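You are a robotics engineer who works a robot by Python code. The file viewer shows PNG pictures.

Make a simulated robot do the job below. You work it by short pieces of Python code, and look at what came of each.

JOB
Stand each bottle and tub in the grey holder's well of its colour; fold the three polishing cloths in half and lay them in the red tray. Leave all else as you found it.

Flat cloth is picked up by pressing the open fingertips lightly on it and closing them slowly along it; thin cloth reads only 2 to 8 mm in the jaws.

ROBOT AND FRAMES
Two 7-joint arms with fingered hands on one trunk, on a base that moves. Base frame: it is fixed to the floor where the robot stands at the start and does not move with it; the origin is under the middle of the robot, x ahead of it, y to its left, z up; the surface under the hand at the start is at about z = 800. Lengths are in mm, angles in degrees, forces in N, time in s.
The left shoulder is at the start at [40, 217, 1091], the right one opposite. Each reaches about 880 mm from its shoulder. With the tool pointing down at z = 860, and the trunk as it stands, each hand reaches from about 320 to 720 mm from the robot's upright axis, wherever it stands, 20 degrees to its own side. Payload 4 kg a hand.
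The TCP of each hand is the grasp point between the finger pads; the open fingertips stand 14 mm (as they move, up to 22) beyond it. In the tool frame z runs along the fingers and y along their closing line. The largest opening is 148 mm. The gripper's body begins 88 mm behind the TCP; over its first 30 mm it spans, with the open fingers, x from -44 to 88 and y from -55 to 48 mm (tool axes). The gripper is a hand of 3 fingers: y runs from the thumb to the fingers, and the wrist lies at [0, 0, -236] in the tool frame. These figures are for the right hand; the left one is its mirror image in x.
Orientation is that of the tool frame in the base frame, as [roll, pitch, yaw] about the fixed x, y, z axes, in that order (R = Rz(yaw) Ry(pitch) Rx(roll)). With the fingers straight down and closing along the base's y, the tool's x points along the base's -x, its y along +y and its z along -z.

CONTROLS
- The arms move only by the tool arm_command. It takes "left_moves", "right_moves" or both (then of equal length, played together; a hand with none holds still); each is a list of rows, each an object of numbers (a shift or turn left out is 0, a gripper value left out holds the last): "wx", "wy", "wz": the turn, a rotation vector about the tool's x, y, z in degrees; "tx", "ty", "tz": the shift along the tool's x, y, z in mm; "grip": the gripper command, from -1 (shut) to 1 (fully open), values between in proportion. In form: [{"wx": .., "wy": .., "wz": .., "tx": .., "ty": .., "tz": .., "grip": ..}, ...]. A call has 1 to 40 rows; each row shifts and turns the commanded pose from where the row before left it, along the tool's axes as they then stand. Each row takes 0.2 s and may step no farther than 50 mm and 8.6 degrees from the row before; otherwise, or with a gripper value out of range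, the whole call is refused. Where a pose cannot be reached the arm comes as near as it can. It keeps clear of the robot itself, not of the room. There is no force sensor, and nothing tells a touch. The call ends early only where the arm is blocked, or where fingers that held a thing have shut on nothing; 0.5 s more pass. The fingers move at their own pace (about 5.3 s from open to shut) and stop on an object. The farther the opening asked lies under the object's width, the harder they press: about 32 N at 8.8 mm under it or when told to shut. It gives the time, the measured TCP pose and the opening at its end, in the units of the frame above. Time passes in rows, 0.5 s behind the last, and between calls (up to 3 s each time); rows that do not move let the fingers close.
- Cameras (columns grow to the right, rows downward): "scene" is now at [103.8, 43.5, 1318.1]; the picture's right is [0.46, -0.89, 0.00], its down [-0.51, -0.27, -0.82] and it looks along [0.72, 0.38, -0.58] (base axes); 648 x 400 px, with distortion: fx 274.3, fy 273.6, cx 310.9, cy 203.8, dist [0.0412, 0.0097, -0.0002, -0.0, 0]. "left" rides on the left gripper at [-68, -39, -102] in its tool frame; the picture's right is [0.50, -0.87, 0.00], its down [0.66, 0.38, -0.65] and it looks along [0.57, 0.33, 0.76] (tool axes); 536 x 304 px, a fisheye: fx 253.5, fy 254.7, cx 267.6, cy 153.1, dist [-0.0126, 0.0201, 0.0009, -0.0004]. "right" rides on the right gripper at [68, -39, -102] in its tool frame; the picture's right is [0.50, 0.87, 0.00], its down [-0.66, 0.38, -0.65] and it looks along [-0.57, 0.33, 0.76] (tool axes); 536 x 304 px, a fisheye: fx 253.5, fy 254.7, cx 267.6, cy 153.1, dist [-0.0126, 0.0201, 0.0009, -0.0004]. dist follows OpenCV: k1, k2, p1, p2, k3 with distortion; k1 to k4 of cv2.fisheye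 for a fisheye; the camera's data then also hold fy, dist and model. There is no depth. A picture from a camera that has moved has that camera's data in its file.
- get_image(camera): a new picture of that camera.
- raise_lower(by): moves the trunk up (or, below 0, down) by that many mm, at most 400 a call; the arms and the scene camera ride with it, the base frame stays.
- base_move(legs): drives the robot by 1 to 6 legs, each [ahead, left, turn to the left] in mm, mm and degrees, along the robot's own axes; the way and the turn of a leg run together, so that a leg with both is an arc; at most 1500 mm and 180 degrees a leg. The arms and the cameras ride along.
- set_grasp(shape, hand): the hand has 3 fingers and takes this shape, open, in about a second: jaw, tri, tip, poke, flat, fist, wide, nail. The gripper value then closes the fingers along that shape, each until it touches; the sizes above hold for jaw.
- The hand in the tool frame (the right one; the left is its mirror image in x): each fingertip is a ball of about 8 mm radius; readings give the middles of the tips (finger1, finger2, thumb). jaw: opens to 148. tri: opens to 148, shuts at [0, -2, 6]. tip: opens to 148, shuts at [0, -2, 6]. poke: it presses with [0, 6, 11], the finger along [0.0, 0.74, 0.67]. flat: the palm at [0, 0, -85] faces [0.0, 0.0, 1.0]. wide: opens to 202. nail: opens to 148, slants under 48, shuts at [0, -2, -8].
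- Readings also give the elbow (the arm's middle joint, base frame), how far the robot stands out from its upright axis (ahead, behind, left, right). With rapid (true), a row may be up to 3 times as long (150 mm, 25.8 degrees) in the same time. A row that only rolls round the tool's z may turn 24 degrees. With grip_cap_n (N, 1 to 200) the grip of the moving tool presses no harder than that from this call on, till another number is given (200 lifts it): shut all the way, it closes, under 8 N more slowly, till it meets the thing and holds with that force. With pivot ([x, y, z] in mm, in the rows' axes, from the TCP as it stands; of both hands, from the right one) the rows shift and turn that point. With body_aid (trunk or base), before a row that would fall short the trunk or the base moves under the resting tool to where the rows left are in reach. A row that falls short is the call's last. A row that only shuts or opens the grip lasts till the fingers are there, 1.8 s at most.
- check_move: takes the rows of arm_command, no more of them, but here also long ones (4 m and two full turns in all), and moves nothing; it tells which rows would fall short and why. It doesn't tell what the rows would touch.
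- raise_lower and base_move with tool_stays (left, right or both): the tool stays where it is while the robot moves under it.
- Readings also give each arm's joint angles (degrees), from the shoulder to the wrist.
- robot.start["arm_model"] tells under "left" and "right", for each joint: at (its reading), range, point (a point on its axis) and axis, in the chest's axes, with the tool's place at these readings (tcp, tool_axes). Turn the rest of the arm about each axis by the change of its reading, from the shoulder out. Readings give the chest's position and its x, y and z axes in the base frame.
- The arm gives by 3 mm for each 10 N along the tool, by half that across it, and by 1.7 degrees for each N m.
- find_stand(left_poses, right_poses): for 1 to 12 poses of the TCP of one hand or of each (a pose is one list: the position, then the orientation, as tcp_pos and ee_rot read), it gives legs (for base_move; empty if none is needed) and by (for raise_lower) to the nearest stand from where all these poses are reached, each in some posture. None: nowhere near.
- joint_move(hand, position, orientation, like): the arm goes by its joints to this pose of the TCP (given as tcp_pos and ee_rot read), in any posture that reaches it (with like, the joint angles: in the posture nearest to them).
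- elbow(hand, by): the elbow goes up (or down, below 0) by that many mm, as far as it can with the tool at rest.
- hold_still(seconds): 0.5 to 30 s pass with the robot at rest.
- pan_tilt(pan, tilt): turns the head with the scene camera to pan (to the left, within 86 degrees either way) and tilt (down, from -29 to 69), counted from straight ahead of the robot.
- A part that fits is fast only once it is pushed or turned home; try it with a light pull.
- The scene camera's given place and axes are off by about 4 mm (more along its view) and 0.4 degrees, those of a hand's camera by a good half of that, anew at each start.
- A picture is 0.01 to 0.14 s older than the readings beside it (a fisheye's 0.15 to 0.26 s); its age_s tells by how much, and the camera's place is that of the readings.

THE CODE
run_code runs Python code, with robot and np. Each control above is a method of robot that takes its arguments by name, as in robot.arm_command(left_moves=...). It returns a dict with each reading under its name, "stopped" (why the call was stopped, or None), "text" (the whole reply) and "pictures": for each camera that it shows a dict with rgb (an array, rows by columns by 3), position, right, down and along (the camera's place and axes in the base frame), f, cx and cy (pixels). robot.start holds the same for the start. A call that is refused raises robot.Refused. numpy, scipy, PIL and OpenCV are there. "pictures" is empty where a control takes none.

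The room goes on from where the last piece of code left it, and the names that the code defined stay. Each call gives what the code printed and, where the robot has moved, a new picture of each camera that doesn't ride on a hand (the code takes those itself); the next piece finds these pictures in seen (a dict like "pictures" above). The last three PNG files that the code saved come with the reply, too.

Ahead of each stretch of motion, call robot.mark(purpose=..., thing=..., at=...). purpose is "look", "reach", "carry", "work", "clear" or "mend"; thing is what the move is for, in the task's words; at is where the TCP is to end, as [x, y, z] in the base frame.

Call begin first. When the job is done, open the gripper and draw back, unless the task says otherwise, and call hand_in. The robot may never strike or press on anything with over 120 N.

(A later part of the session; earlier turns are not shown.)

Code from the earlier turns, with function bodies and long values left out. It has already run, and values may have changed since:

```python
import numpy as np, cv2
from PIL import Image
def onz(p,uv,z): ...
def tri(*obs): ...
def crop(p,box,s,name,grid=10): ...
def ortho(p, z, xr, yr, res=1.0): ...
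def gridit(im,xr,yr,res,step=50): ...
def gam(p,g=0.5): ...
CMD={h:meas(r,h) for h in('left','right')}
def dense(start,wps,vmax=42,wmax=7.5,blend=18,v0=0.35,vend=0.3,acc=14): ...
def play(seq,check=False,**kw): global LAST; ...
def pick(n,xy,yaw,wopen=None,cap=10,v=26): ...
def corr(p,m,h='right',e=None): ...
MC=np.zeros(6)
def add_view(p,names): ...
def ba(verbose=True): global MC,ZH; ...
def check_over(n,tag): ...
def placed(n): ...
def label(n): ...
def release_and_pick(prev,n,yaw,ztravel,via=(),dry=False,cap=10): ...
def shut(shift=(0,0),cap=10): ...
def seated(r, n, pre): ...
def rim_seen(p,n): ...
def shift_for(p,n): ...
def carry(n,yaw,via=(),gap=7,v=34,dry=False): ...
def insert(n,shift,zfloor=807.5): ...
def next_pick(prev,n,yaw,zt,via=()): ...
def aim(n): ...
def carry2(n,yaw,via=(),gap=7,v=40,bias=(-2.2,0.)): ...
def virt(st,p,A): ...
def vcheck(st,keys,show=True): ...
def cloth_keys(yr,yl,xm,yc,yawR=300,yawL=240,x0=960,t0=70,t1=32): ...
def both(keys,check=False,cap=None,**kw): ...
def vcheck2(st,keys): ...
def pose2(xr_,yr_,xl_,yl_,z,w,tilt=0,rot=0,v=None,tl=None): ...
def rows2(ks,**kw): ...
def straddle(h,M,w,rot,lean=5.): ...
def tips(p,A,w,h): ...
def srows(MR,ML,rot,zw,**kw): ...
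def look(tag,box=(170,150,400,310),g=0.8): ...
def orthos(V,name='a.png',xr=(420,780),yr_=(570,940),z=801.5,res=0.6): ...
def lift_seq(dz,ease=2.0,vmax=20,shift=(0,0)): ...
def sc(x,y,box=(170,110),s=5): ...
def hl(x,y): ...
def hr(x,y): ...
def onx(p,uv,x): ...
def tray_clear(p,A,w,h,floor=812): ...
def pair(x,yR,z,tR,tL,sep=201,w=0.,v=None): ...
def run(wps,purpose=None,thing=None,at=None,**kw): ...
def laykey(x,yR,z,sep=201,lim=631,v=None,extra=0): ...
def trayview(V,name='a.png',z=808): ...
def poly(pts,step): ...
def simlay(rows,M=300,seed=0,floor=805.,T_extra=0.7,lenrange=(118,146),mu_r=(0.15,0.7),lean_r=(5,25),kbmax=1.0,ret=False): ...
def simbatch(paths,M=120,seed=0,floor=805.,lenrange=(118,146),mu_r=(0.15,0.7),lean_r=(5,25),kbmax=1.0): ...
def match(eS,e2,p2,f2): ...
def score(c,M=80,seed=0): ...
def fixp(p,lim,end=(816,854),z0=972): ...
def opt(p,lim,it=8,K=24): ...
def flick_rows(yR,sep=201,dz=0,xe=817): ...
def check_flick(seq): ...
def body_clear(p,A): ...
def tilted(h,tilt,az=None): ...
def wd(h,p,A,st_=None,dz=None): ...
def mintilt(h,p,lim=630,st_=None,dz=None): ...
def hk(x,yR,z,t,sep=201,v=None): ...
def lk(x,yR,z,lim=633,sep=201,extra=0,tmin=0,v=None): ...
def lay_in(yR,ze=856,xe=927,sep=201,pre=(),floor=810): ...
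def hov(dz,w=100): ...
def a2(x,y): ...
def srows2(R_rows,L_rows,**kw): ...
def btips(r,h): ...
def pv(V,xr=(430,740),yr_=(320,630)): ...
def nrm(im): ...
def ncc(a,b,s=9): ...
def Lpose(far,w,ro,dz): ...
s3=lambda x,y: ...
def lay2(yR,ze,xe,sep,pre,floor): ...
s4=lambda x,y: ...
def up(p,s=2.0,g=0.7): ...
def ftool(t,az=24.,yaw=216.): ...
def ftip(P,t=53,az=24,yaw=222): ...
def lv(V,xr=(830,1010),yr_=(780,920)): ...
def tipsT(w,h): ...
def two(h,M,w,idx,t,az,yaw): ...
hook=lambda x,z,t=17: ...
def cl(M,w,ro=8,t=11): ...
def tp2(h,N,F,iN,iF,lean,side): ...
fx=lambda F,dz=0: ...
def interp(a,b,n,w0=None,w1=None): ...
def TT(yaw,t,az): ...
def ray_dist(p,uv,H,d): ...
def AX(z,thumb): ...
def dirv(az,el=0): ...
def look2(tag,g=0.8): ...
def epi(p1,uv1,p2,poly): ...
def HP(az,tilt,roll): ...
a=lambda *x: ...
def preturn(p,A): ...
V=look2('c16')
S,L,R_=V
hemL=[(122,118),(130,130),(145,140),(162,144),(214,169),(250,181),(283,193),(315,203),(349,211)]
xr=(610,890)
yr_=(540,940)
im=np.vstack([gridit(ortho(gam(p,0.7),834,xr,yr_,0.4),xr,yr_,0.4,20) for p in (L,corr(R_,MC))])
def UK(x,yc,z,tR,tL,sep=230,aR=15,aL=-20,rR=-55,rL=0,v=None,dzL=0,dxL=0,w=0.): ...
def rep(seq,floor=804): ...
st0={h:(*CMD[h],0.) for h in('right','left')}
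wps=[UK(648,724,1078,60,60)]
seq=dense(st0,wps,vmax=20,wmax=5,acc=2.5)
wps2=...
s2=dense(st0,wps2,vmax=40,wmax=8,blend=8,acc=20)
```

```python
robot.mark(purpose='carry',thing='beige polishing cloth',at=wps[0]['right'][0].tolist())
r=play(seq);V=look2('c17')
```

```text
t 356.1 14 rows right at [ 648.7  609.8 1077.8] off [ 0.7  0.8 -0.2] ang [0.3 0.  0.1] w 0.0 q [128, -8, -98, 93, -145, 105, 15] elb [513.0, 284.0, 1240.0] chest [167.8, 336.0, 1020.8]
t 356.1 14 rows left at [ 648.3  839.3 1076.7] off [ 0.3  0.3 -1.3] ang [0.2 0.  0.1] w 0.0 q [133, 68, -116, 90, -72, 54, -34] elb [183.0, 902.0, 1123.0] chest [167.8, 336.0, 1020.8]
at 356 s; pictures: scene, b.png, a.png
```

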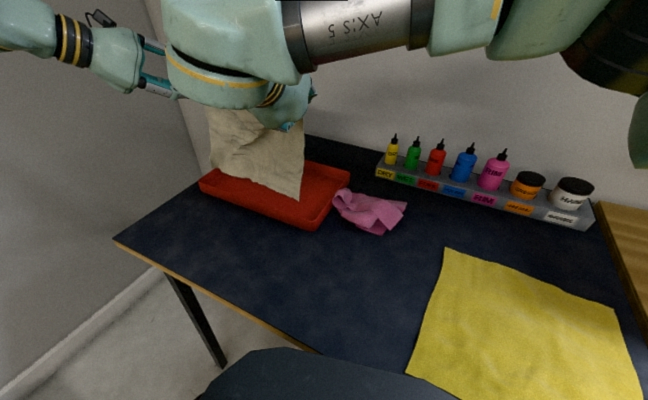

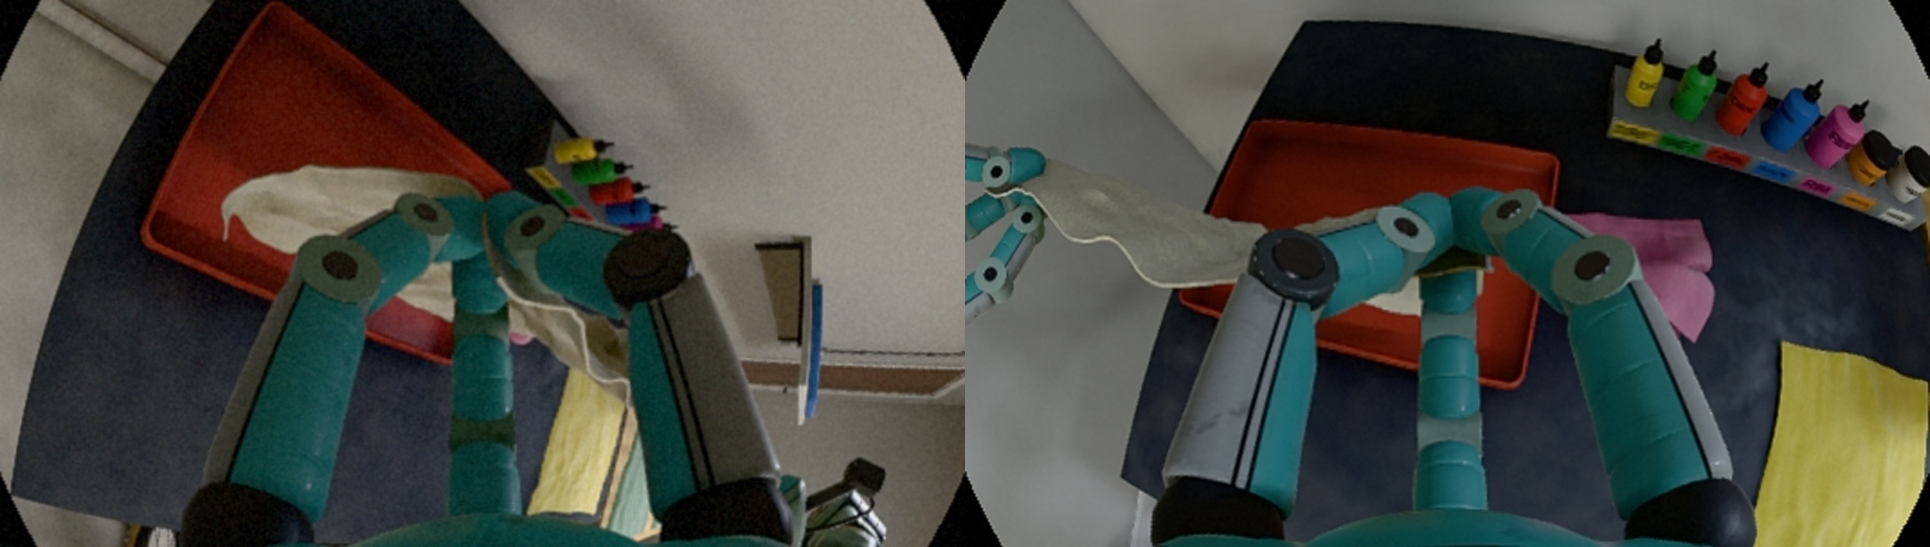

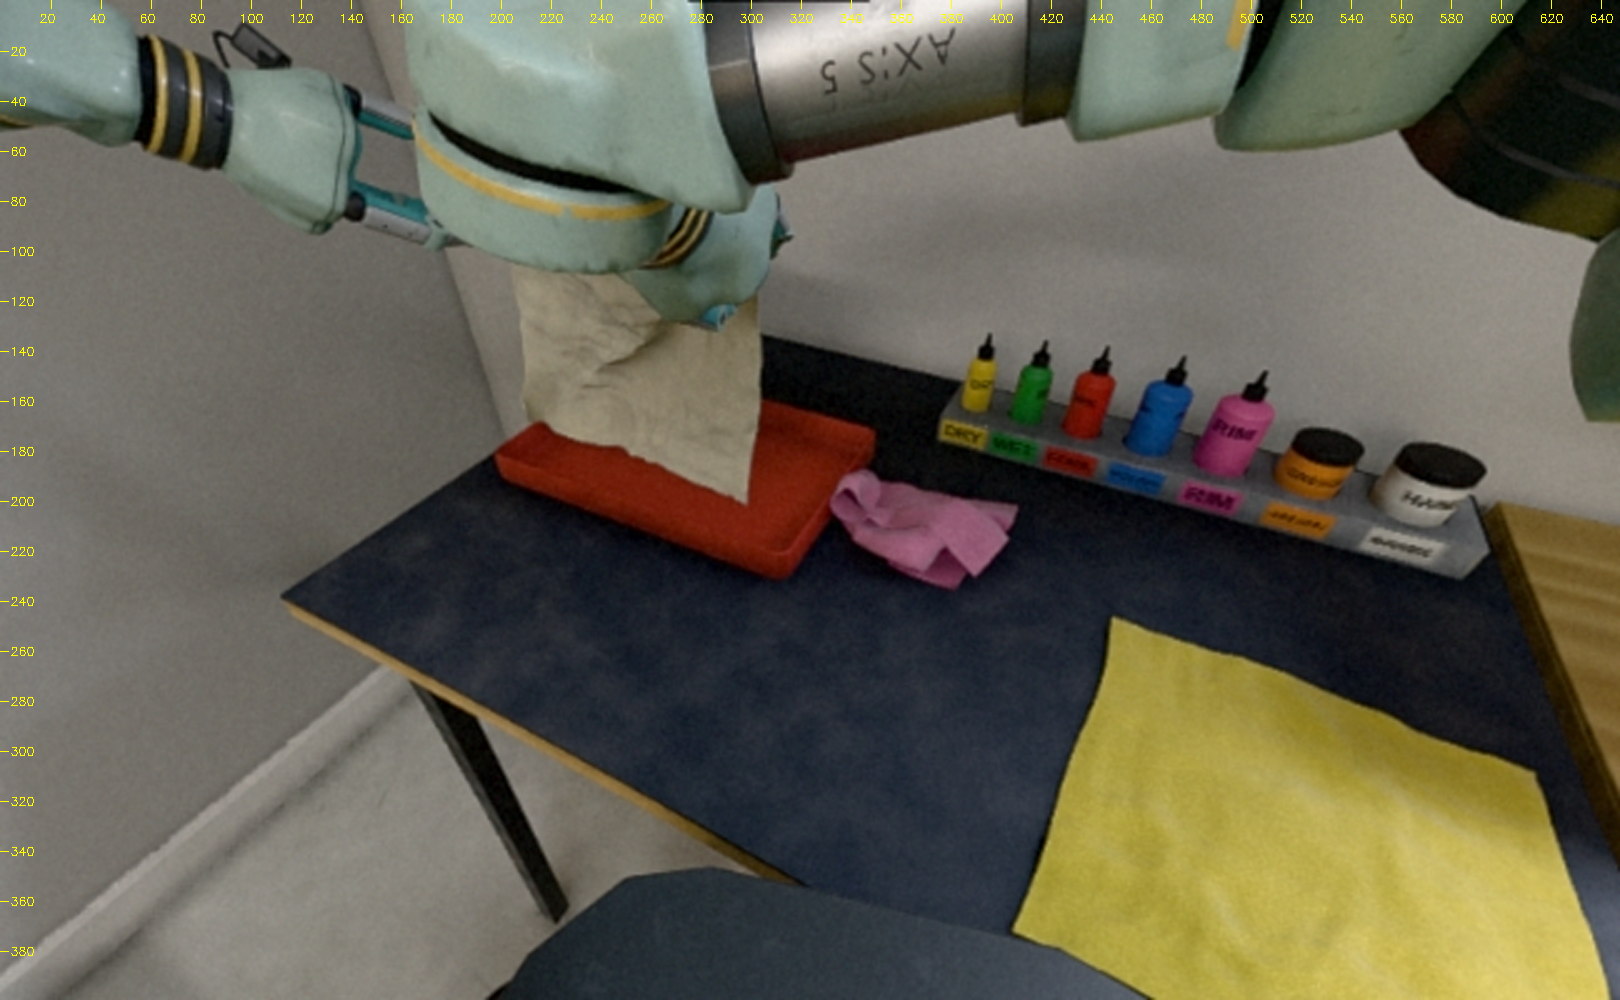

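```python
S,L,R_=V
crop(gam(S,0.9),(190,100,320,215),9,'a.png',10)
crop(gam(L,0.8),(100,70,370,240),5,'b.png',10)
crop(gam(R_,1.0),(0,70,300,200),5,'c.png',10)
```

```text
at 356 s; pictures: a.png, b.png, c.png
```

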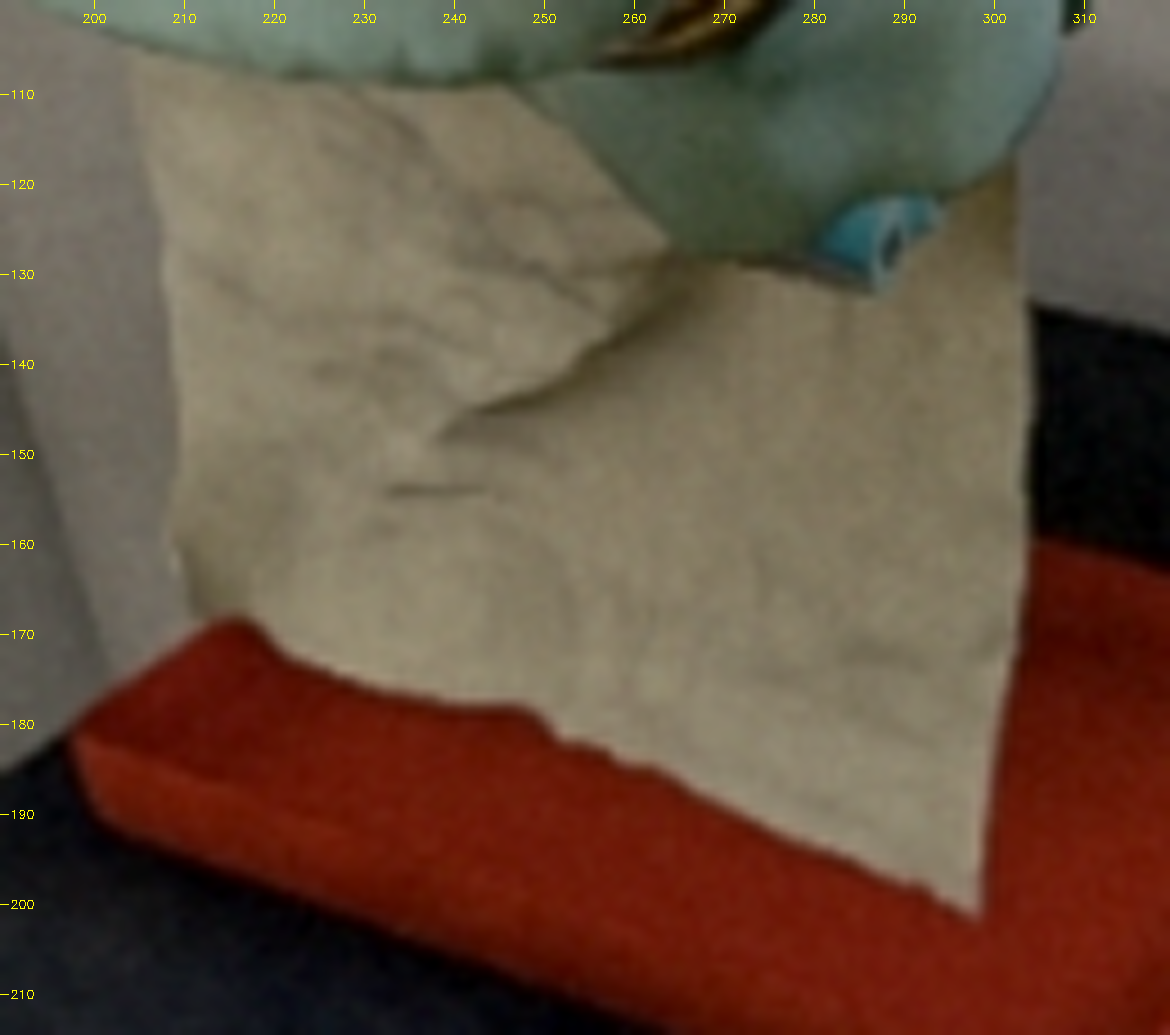

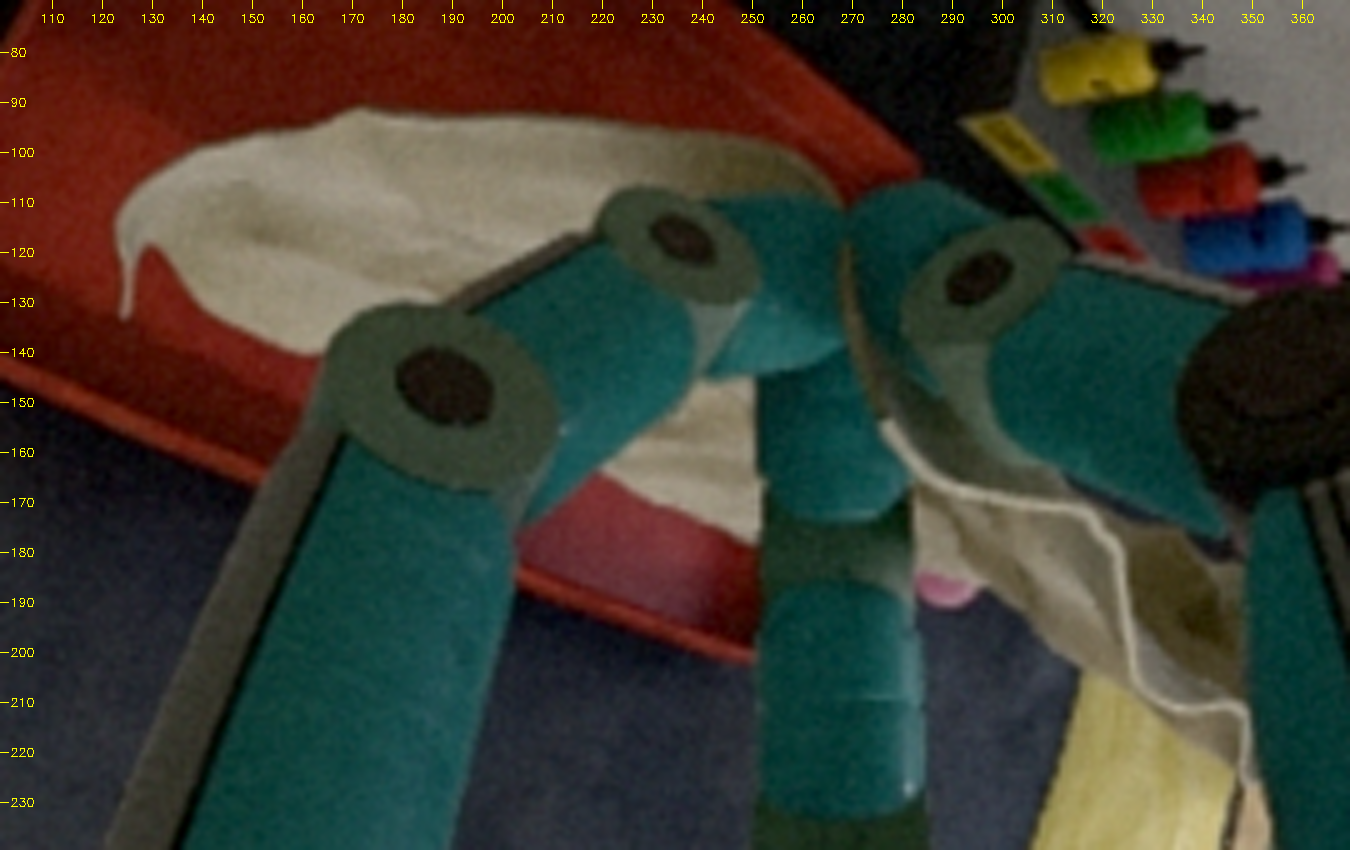

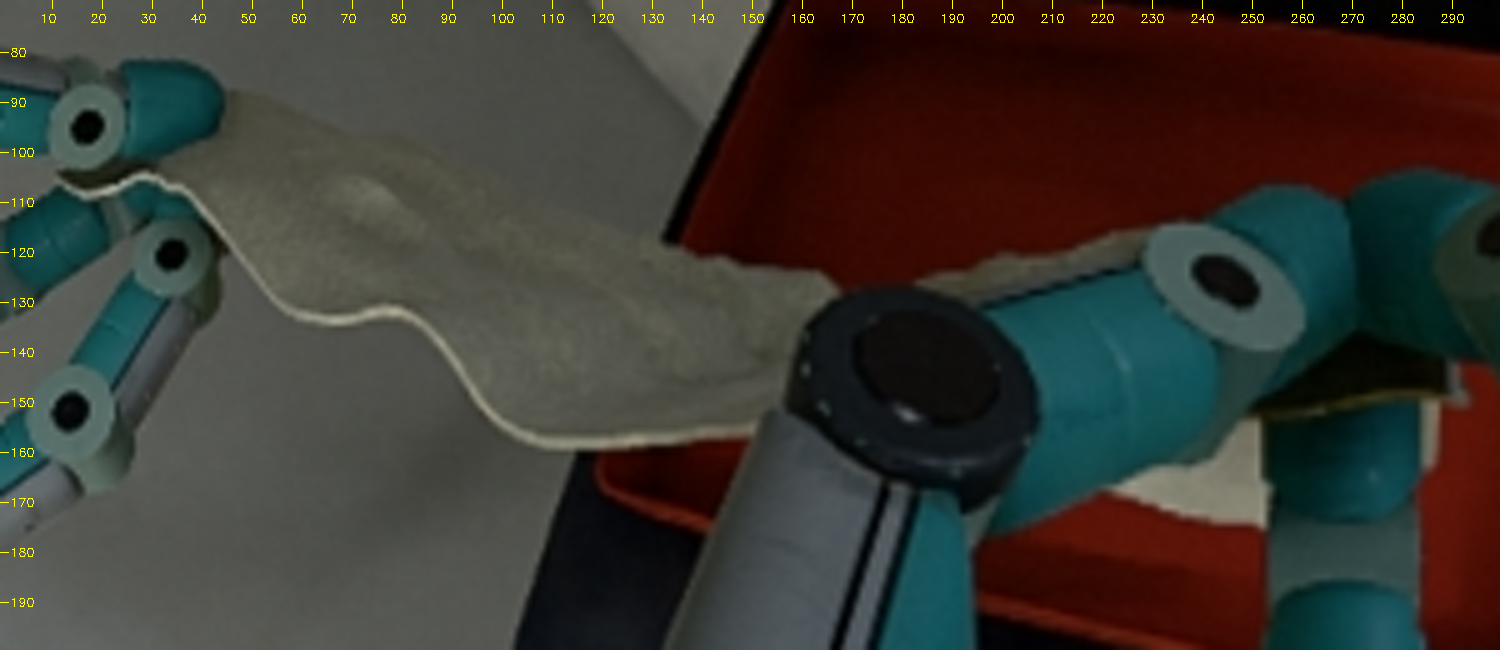

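```python
hemL=[(129,118),(138,129),(150,137),(162,140),(218,164),(250,177),(283,184),(295,186)]
for uv in ((216,168.5),(222,172.5),(235,177),(255,183),(275,191.5),(290,198),(298.3,201.3)): print('hem',epi(S,uv,L,hemL),epi(S,uv,R_,[(222,167),(235,172),(252,175),(283,178)]))
print('A',tri((S,a(211.5,168)),(L,a(124.3,133))))
print('left edge',[epi(S,uv,L,[(123,115),(130,103),(142,97),(160,95),(172,91),(220,93),(255,97)]) for uv in ((209,160),(209.5,145),(207.5,128),(205,110))])
```

```text
hem (array([674.6, 859.8, 861.5]), np.float64(4.0)) (array([631.9, 810. , 901. ]), np.float64(86.5))
hem (array([674.7, 842.5, 854.8]), np.float64(0.1)) (array([635.8, 798.8, 891.4]), np.float64(76.3))
hem (array([673.9, 801.2, 855. ]), np.float64(0.2)) (array([644.2, 770.7, 883. ]), np.float64(56.1))
hem (array([675.3, 742.5, 855.7]), np.float64(0.1)) (array([662.1, 730.9, 868.1]), np.float64(24.1))
hem (array([677.8, 688.6, 847.6]), np.float64(0.1)) (array([678.8, 689.3, 846.7]), np.float64(0.1))
hem (array([680.3, 649.8, 840.7]), np.float64(0.1)) (array([681.3, 650.4, 839.7]), np.float64(0.2))
hem (array([681.6, 628.6, 837.9]), np.float64(0.1)) (array([684.3, 630.2, 835.3]), np.float64(0.2))
A (array([658.9, 857.6, 872.1]), [[-0.3, 0.2], [0.5, -0.4]])
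left edge [(array([671. , 871.9, 884.5]), np.float64(2.5)), (array([683.8, 871.2, 919.4]), np.float64(0.1)), (array([684.3, 863.3, 964.1]), np.float64(0.2)), (array([ 682. ,  853.7, 1008.1]), np.float64(0.3))]
at 356 s; pictures: none, as the robot has not moved
```

```python
st0={h:(*CMD[h],0.) for h in('right','left')}
wps=[UK(648,714,1048,60,60,sep=237,dzL=-8,v=9),UK(676,716,1023,60,60,sep=237,dzL=-8,v=10),UK(797,735,905,54,54,sep=237,dzL=-3,v=13)]
seq=dense(st0,wps,vmax=14,wmax=5,blend=8,acc=2.5);rep(seq)
robot.mark(purpose='work',thing='beige polishing cloth',at=wps[-1]['right'][0].tolist())
r=play(seq);V=look2('c18');S,L,R_=V
def tv(V,z=805,xr=(630,870),yr_=(560,920),name='c.png',res=0.4):
    im=np.vstack([gridit(ortho(gam(p,g),z,xr,yr_,res),xr,yr_,res,20) for p,g in ((V[0],0.8),(V[1],0.7),(corr(V[2],MC),0.8))]);Image.fromarray(im).save(name)
tv(V)
```

```text
clear [50.1, 54.1] reach [556, 595] 25 rows
t 362.2 25 rows right at [798.  617.5 904.3] off [ 1.   1.  -0.7] ang [-0.2 -0.2 -0.2] w 0.0 q [107, -7, -112, 73, -146, 80, 17] elb [575.0, 297.0, 1115.0] chest [169.2, 335.9, 1020.8]
t 362.2 25 rows left at [797.4 854.8 900.8] off [ 0.4  1.3 -1.2] ang [ 0.1  0.1 -0.1] w 0.0 q [101, 47, -109, 58, -56, 45, -56] elb [341.0, 860.0, 1063.0] chest [169.2, 335.9, 1020.8]
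at 362 s; pictures: scene, b.png, a.png, c.png
```

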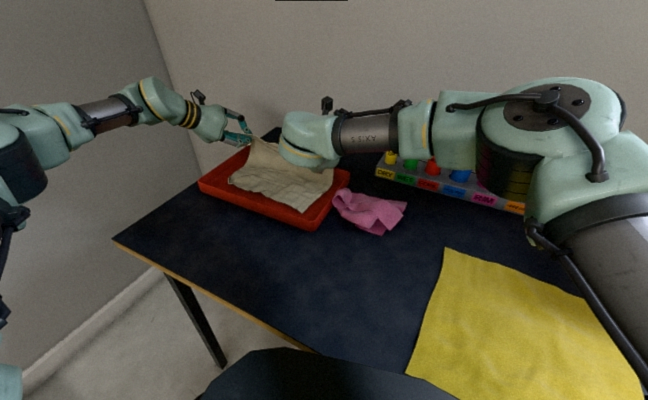

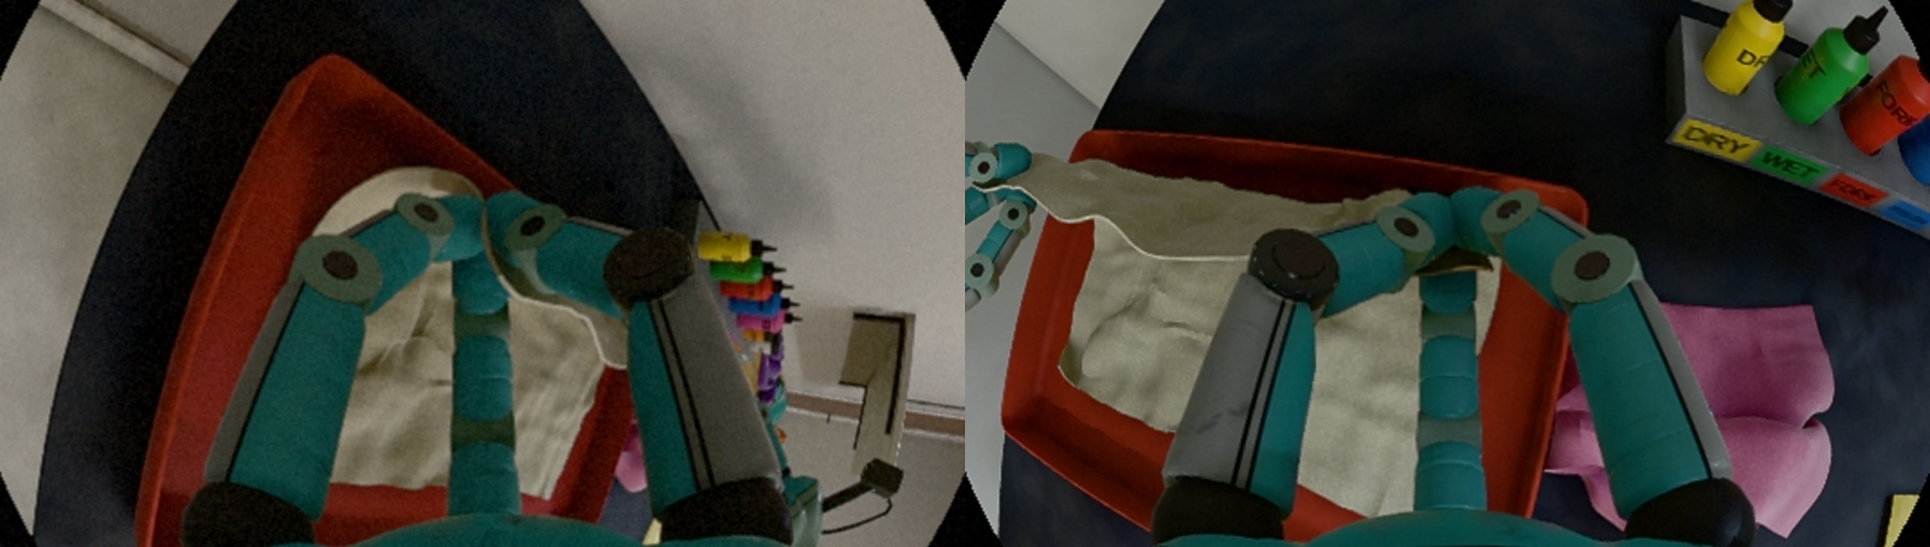

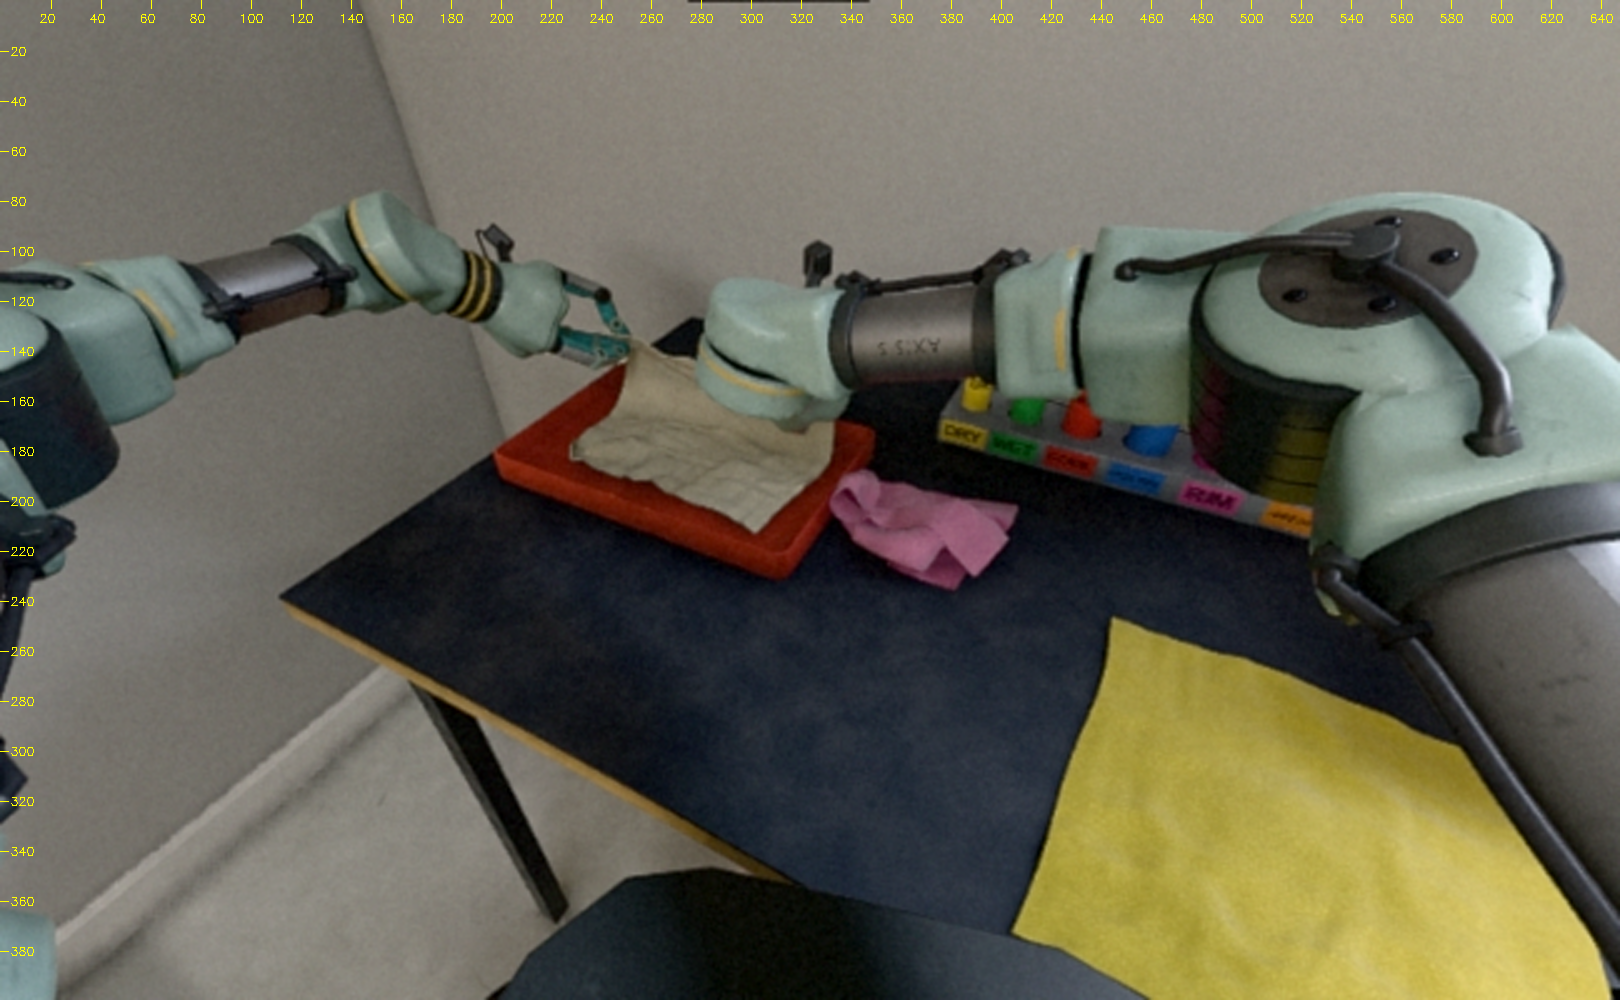

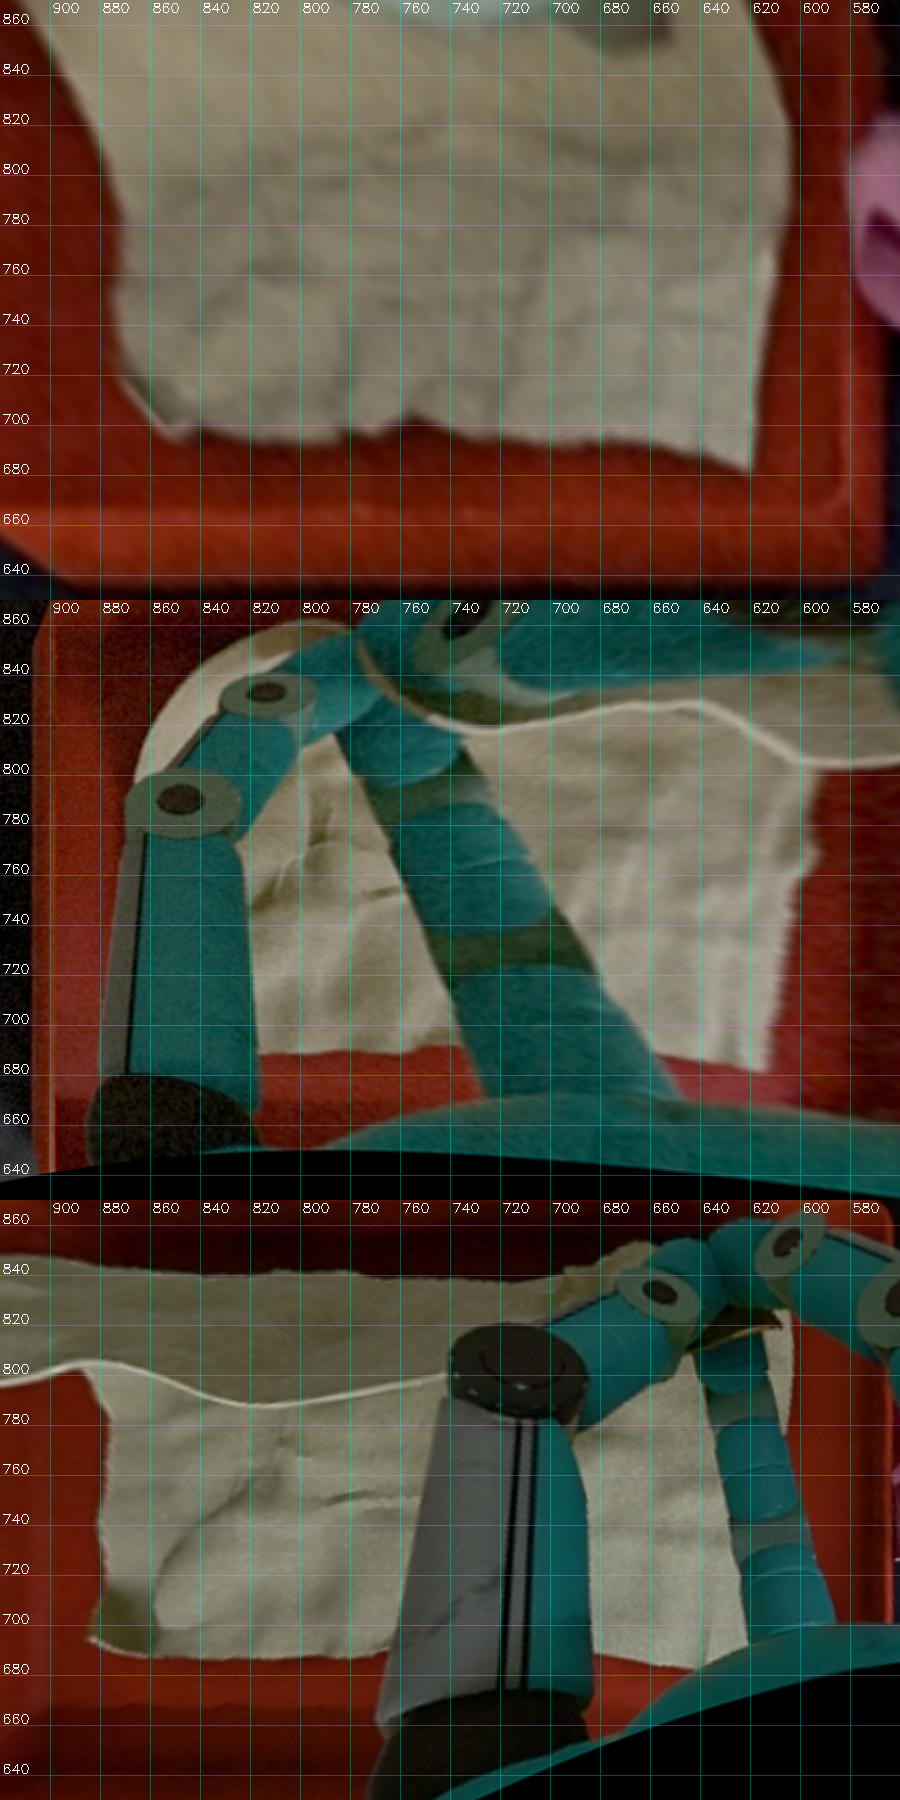

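```python
st0={h:(*CMD[h],0.) for h in('right','left')}
wps=[UK(765,739,903,48,48,sep=237,v=12),UK(728,741,880,42,42,sep=237,rR=-48,v=12),UK(703,742,846,35,38,sep=237,rR=-40,v=8,dxL=2,dzL=2)]
seq=dense(st0,wps,vmax=14,wmax=5,blend=8,acc=2.5);rep(seq,810)
print([tray_clear(*wps[-1][h][:2],36,h,810) for h in('right','left')])
robot.mark(purpose='work',thing='beige polishing cloth',at=wps[-1]['right'][0].tolist())
r=play(seq);V=look2('c19');S,L,R_=V;tv(V)
```

```text
clear [1.6, 6.5] reach [555, 593] 15 rows
[-4.2, -1.2]
t 365.7 15 rows right at [703.9 624.3 846. ] off [0.9 0.8 0. ] ang [ 0.1 -0.   0.1] w 0.0 q [103, -9, -105, 76, -135, 89, 25] elb [573.0, 309.9, 1095.0] chest [168.8, 335.9, 1020.4]
t 365.7 15 rows left at [705.2 861.3 847.3] off [ 0.2  0.8 -0.7] ang [-0.1  0.  -0. ] w 0.0 q [111, 54, -125, 75, -68, 49, -42] elb [292.0, 881.0, 1092.0] chest [168.8, 335.9, 1020.4]
at 366 s; pictures: scene, b.png, a.png, c.png
```

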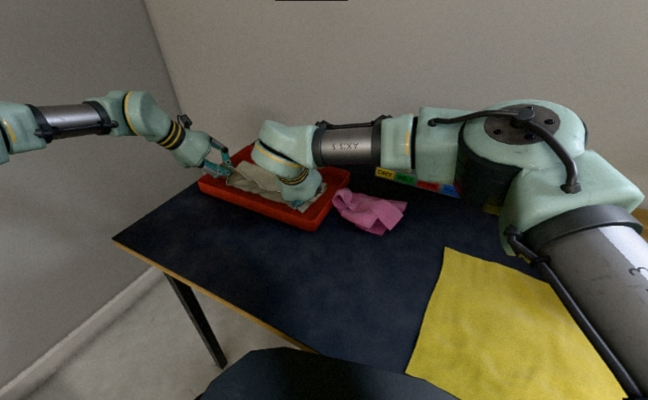

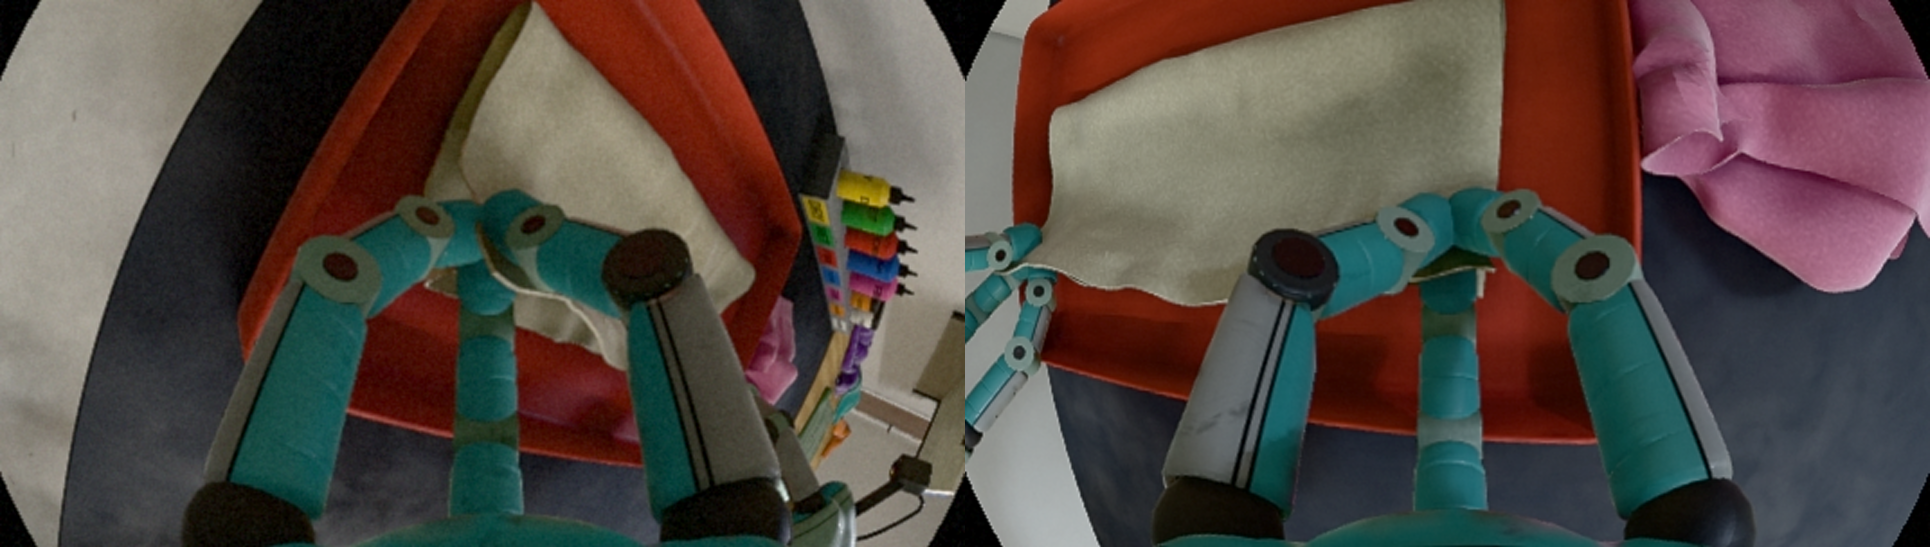

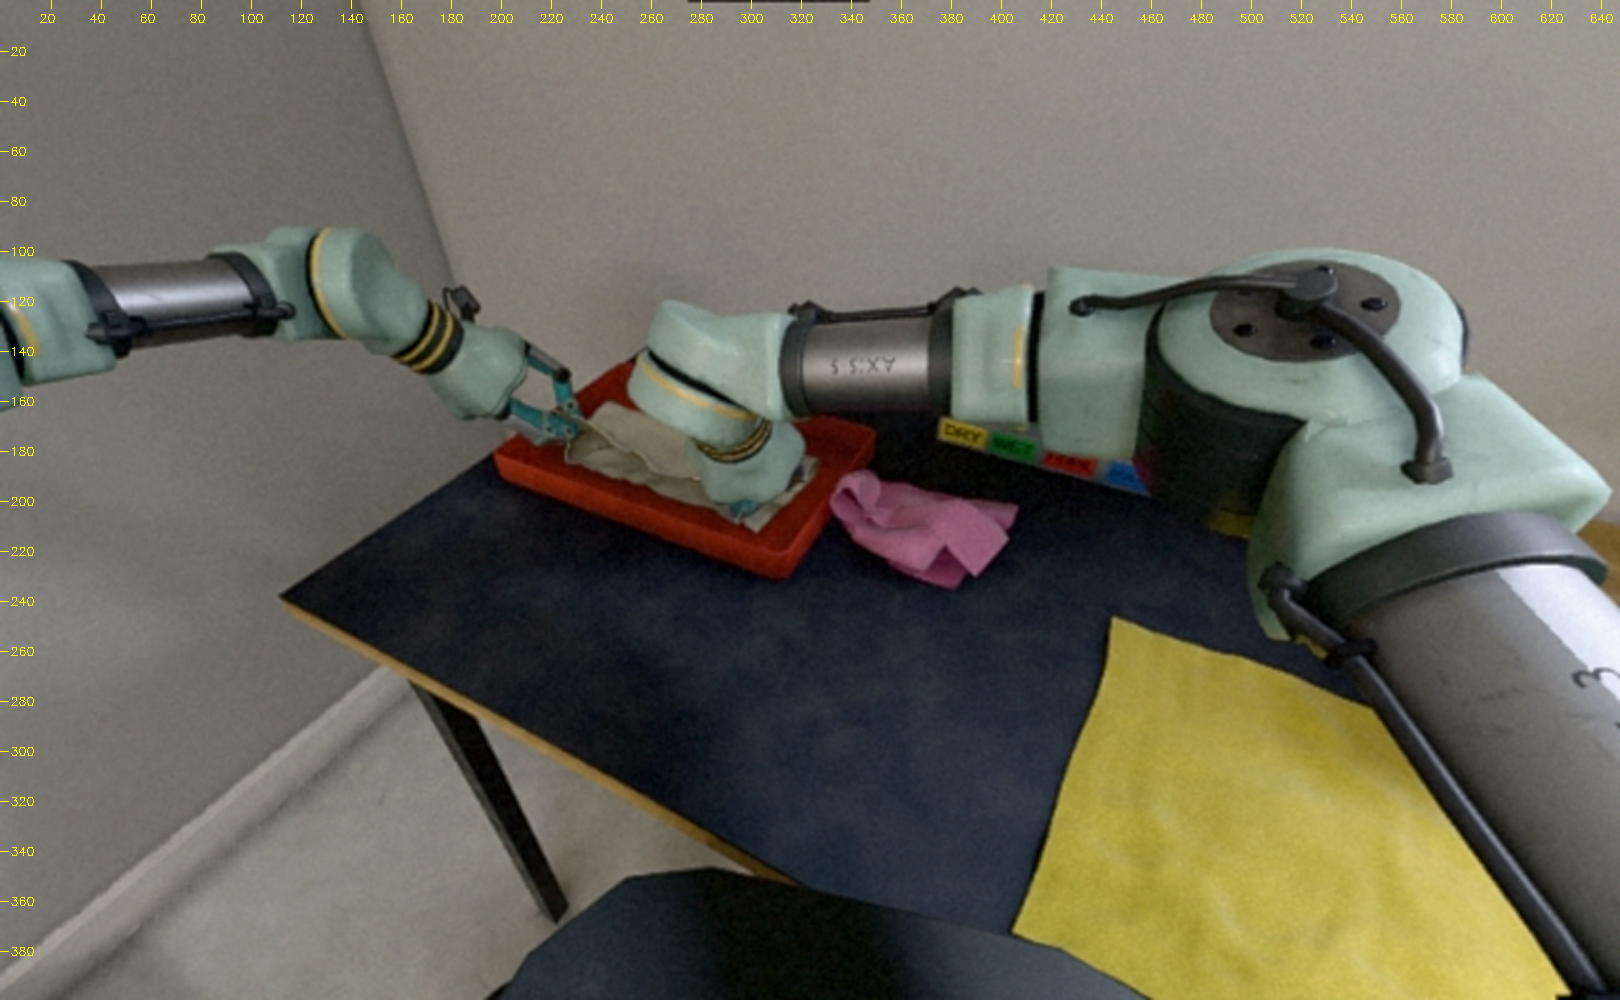

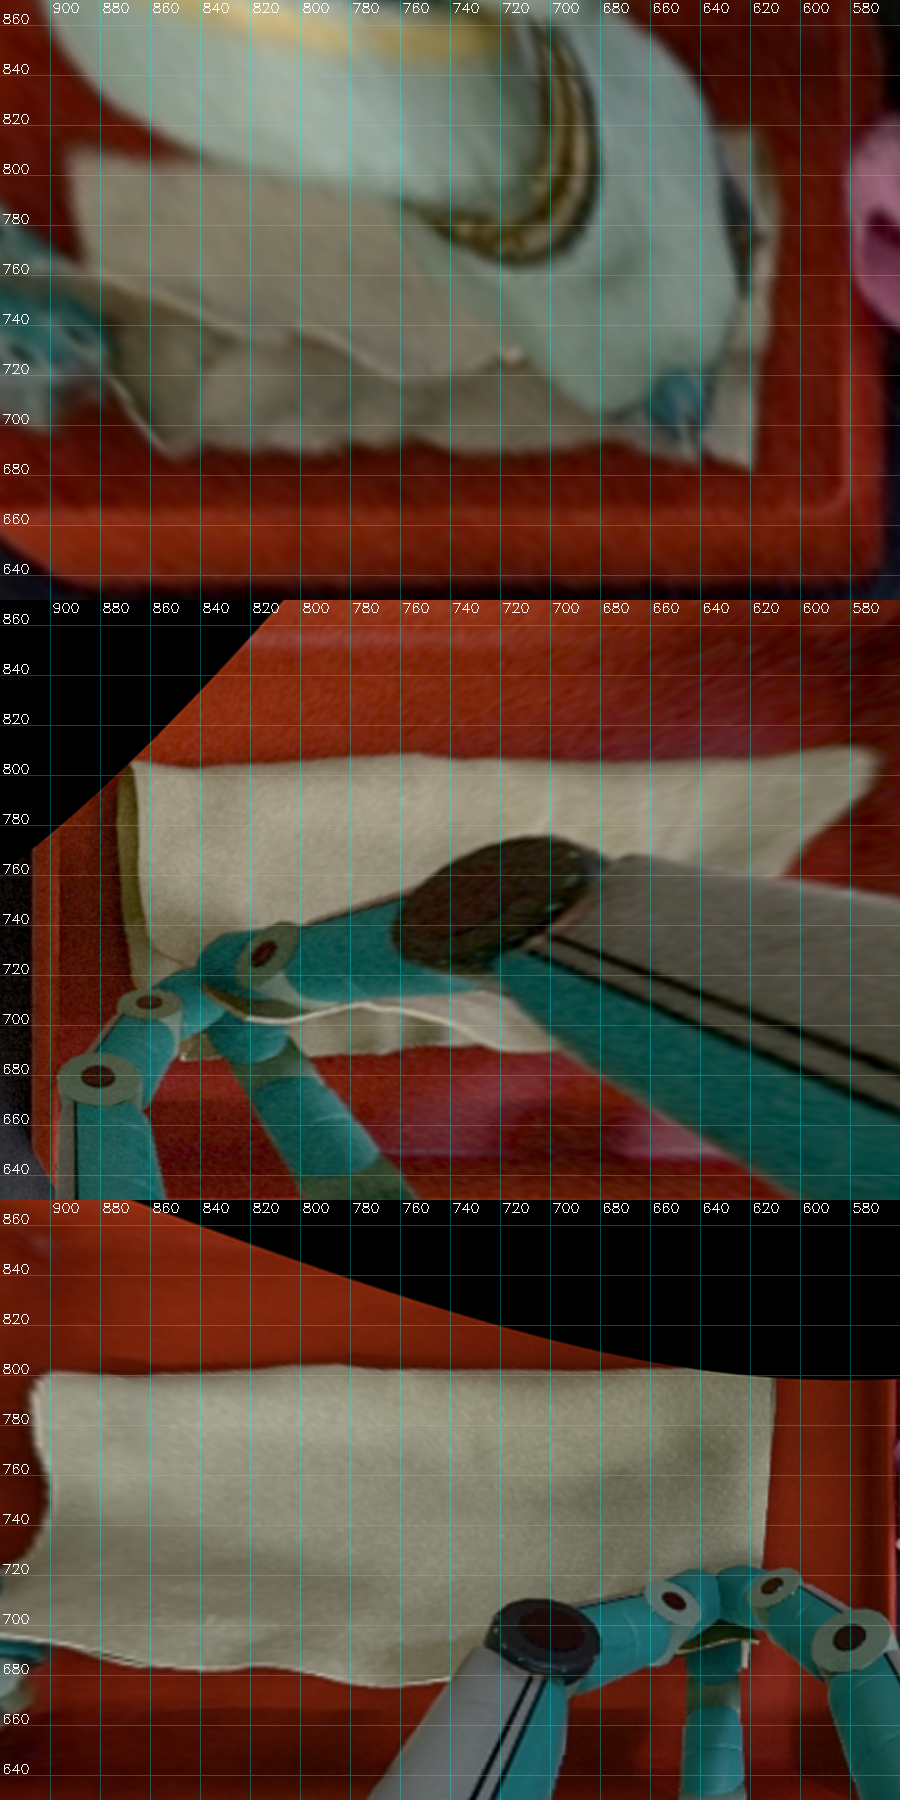

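```python
E=wps[-1]
O={h:(E[h][0]+[0,0,6],E[h][1],34.) for h in('right','left')}
s1={h:interp((*CMD[h],0.),O[h],6) for h in O}
B1={h:(O[h][0]+[-26,0,18],O[h][1],46.) for h in O}
B2={'right':(np.array([668,560,930.]),HP(25,35,-40),60.),'left':(np.array([650,830,930.]),HP(-25,36,0),60.)}
s2=dense(O,[dict(B1,v=10),B2],vmax=24,wmax=5,blend=8,acc=4)
seq={h:s1[h]+s2[h] for h in O};rep(seq,810)
robot.mark(purpose='clear',thing='beige polishing cloth',at=B2['right'][0].tolist())
r=play(seq);V=look2('c20');S,L,R_=V;tv(V,808)
```

```text
clear [1.2, 4.7] reach [549, 552] 18 rows
t 369.7 18 rows right at [668.6 560.3 929.9] off [ 0.6  0.3 -0.1] ang [ 0.  -0.1 -0.2] w 58.1 q [113, 4, -99, 98, -130, 91, 21] elb [586.0, 226.0, 1163.0] chest [168.5, 335.5, 1021.1]
t 369.7 18 rows left at [649.2 830.7 929.5] off [-0.8  0.7 -0.5] ang [-0.2 -0.   0.2] w 59.1 q [125, 60, -124, 87, -77, 63, -40] elb [240.0, 890.0, 1126.0] chest [168.5, 335.5, 1021.1]
at 370 s; pictures: scene, b.png, a.png, c.png
```

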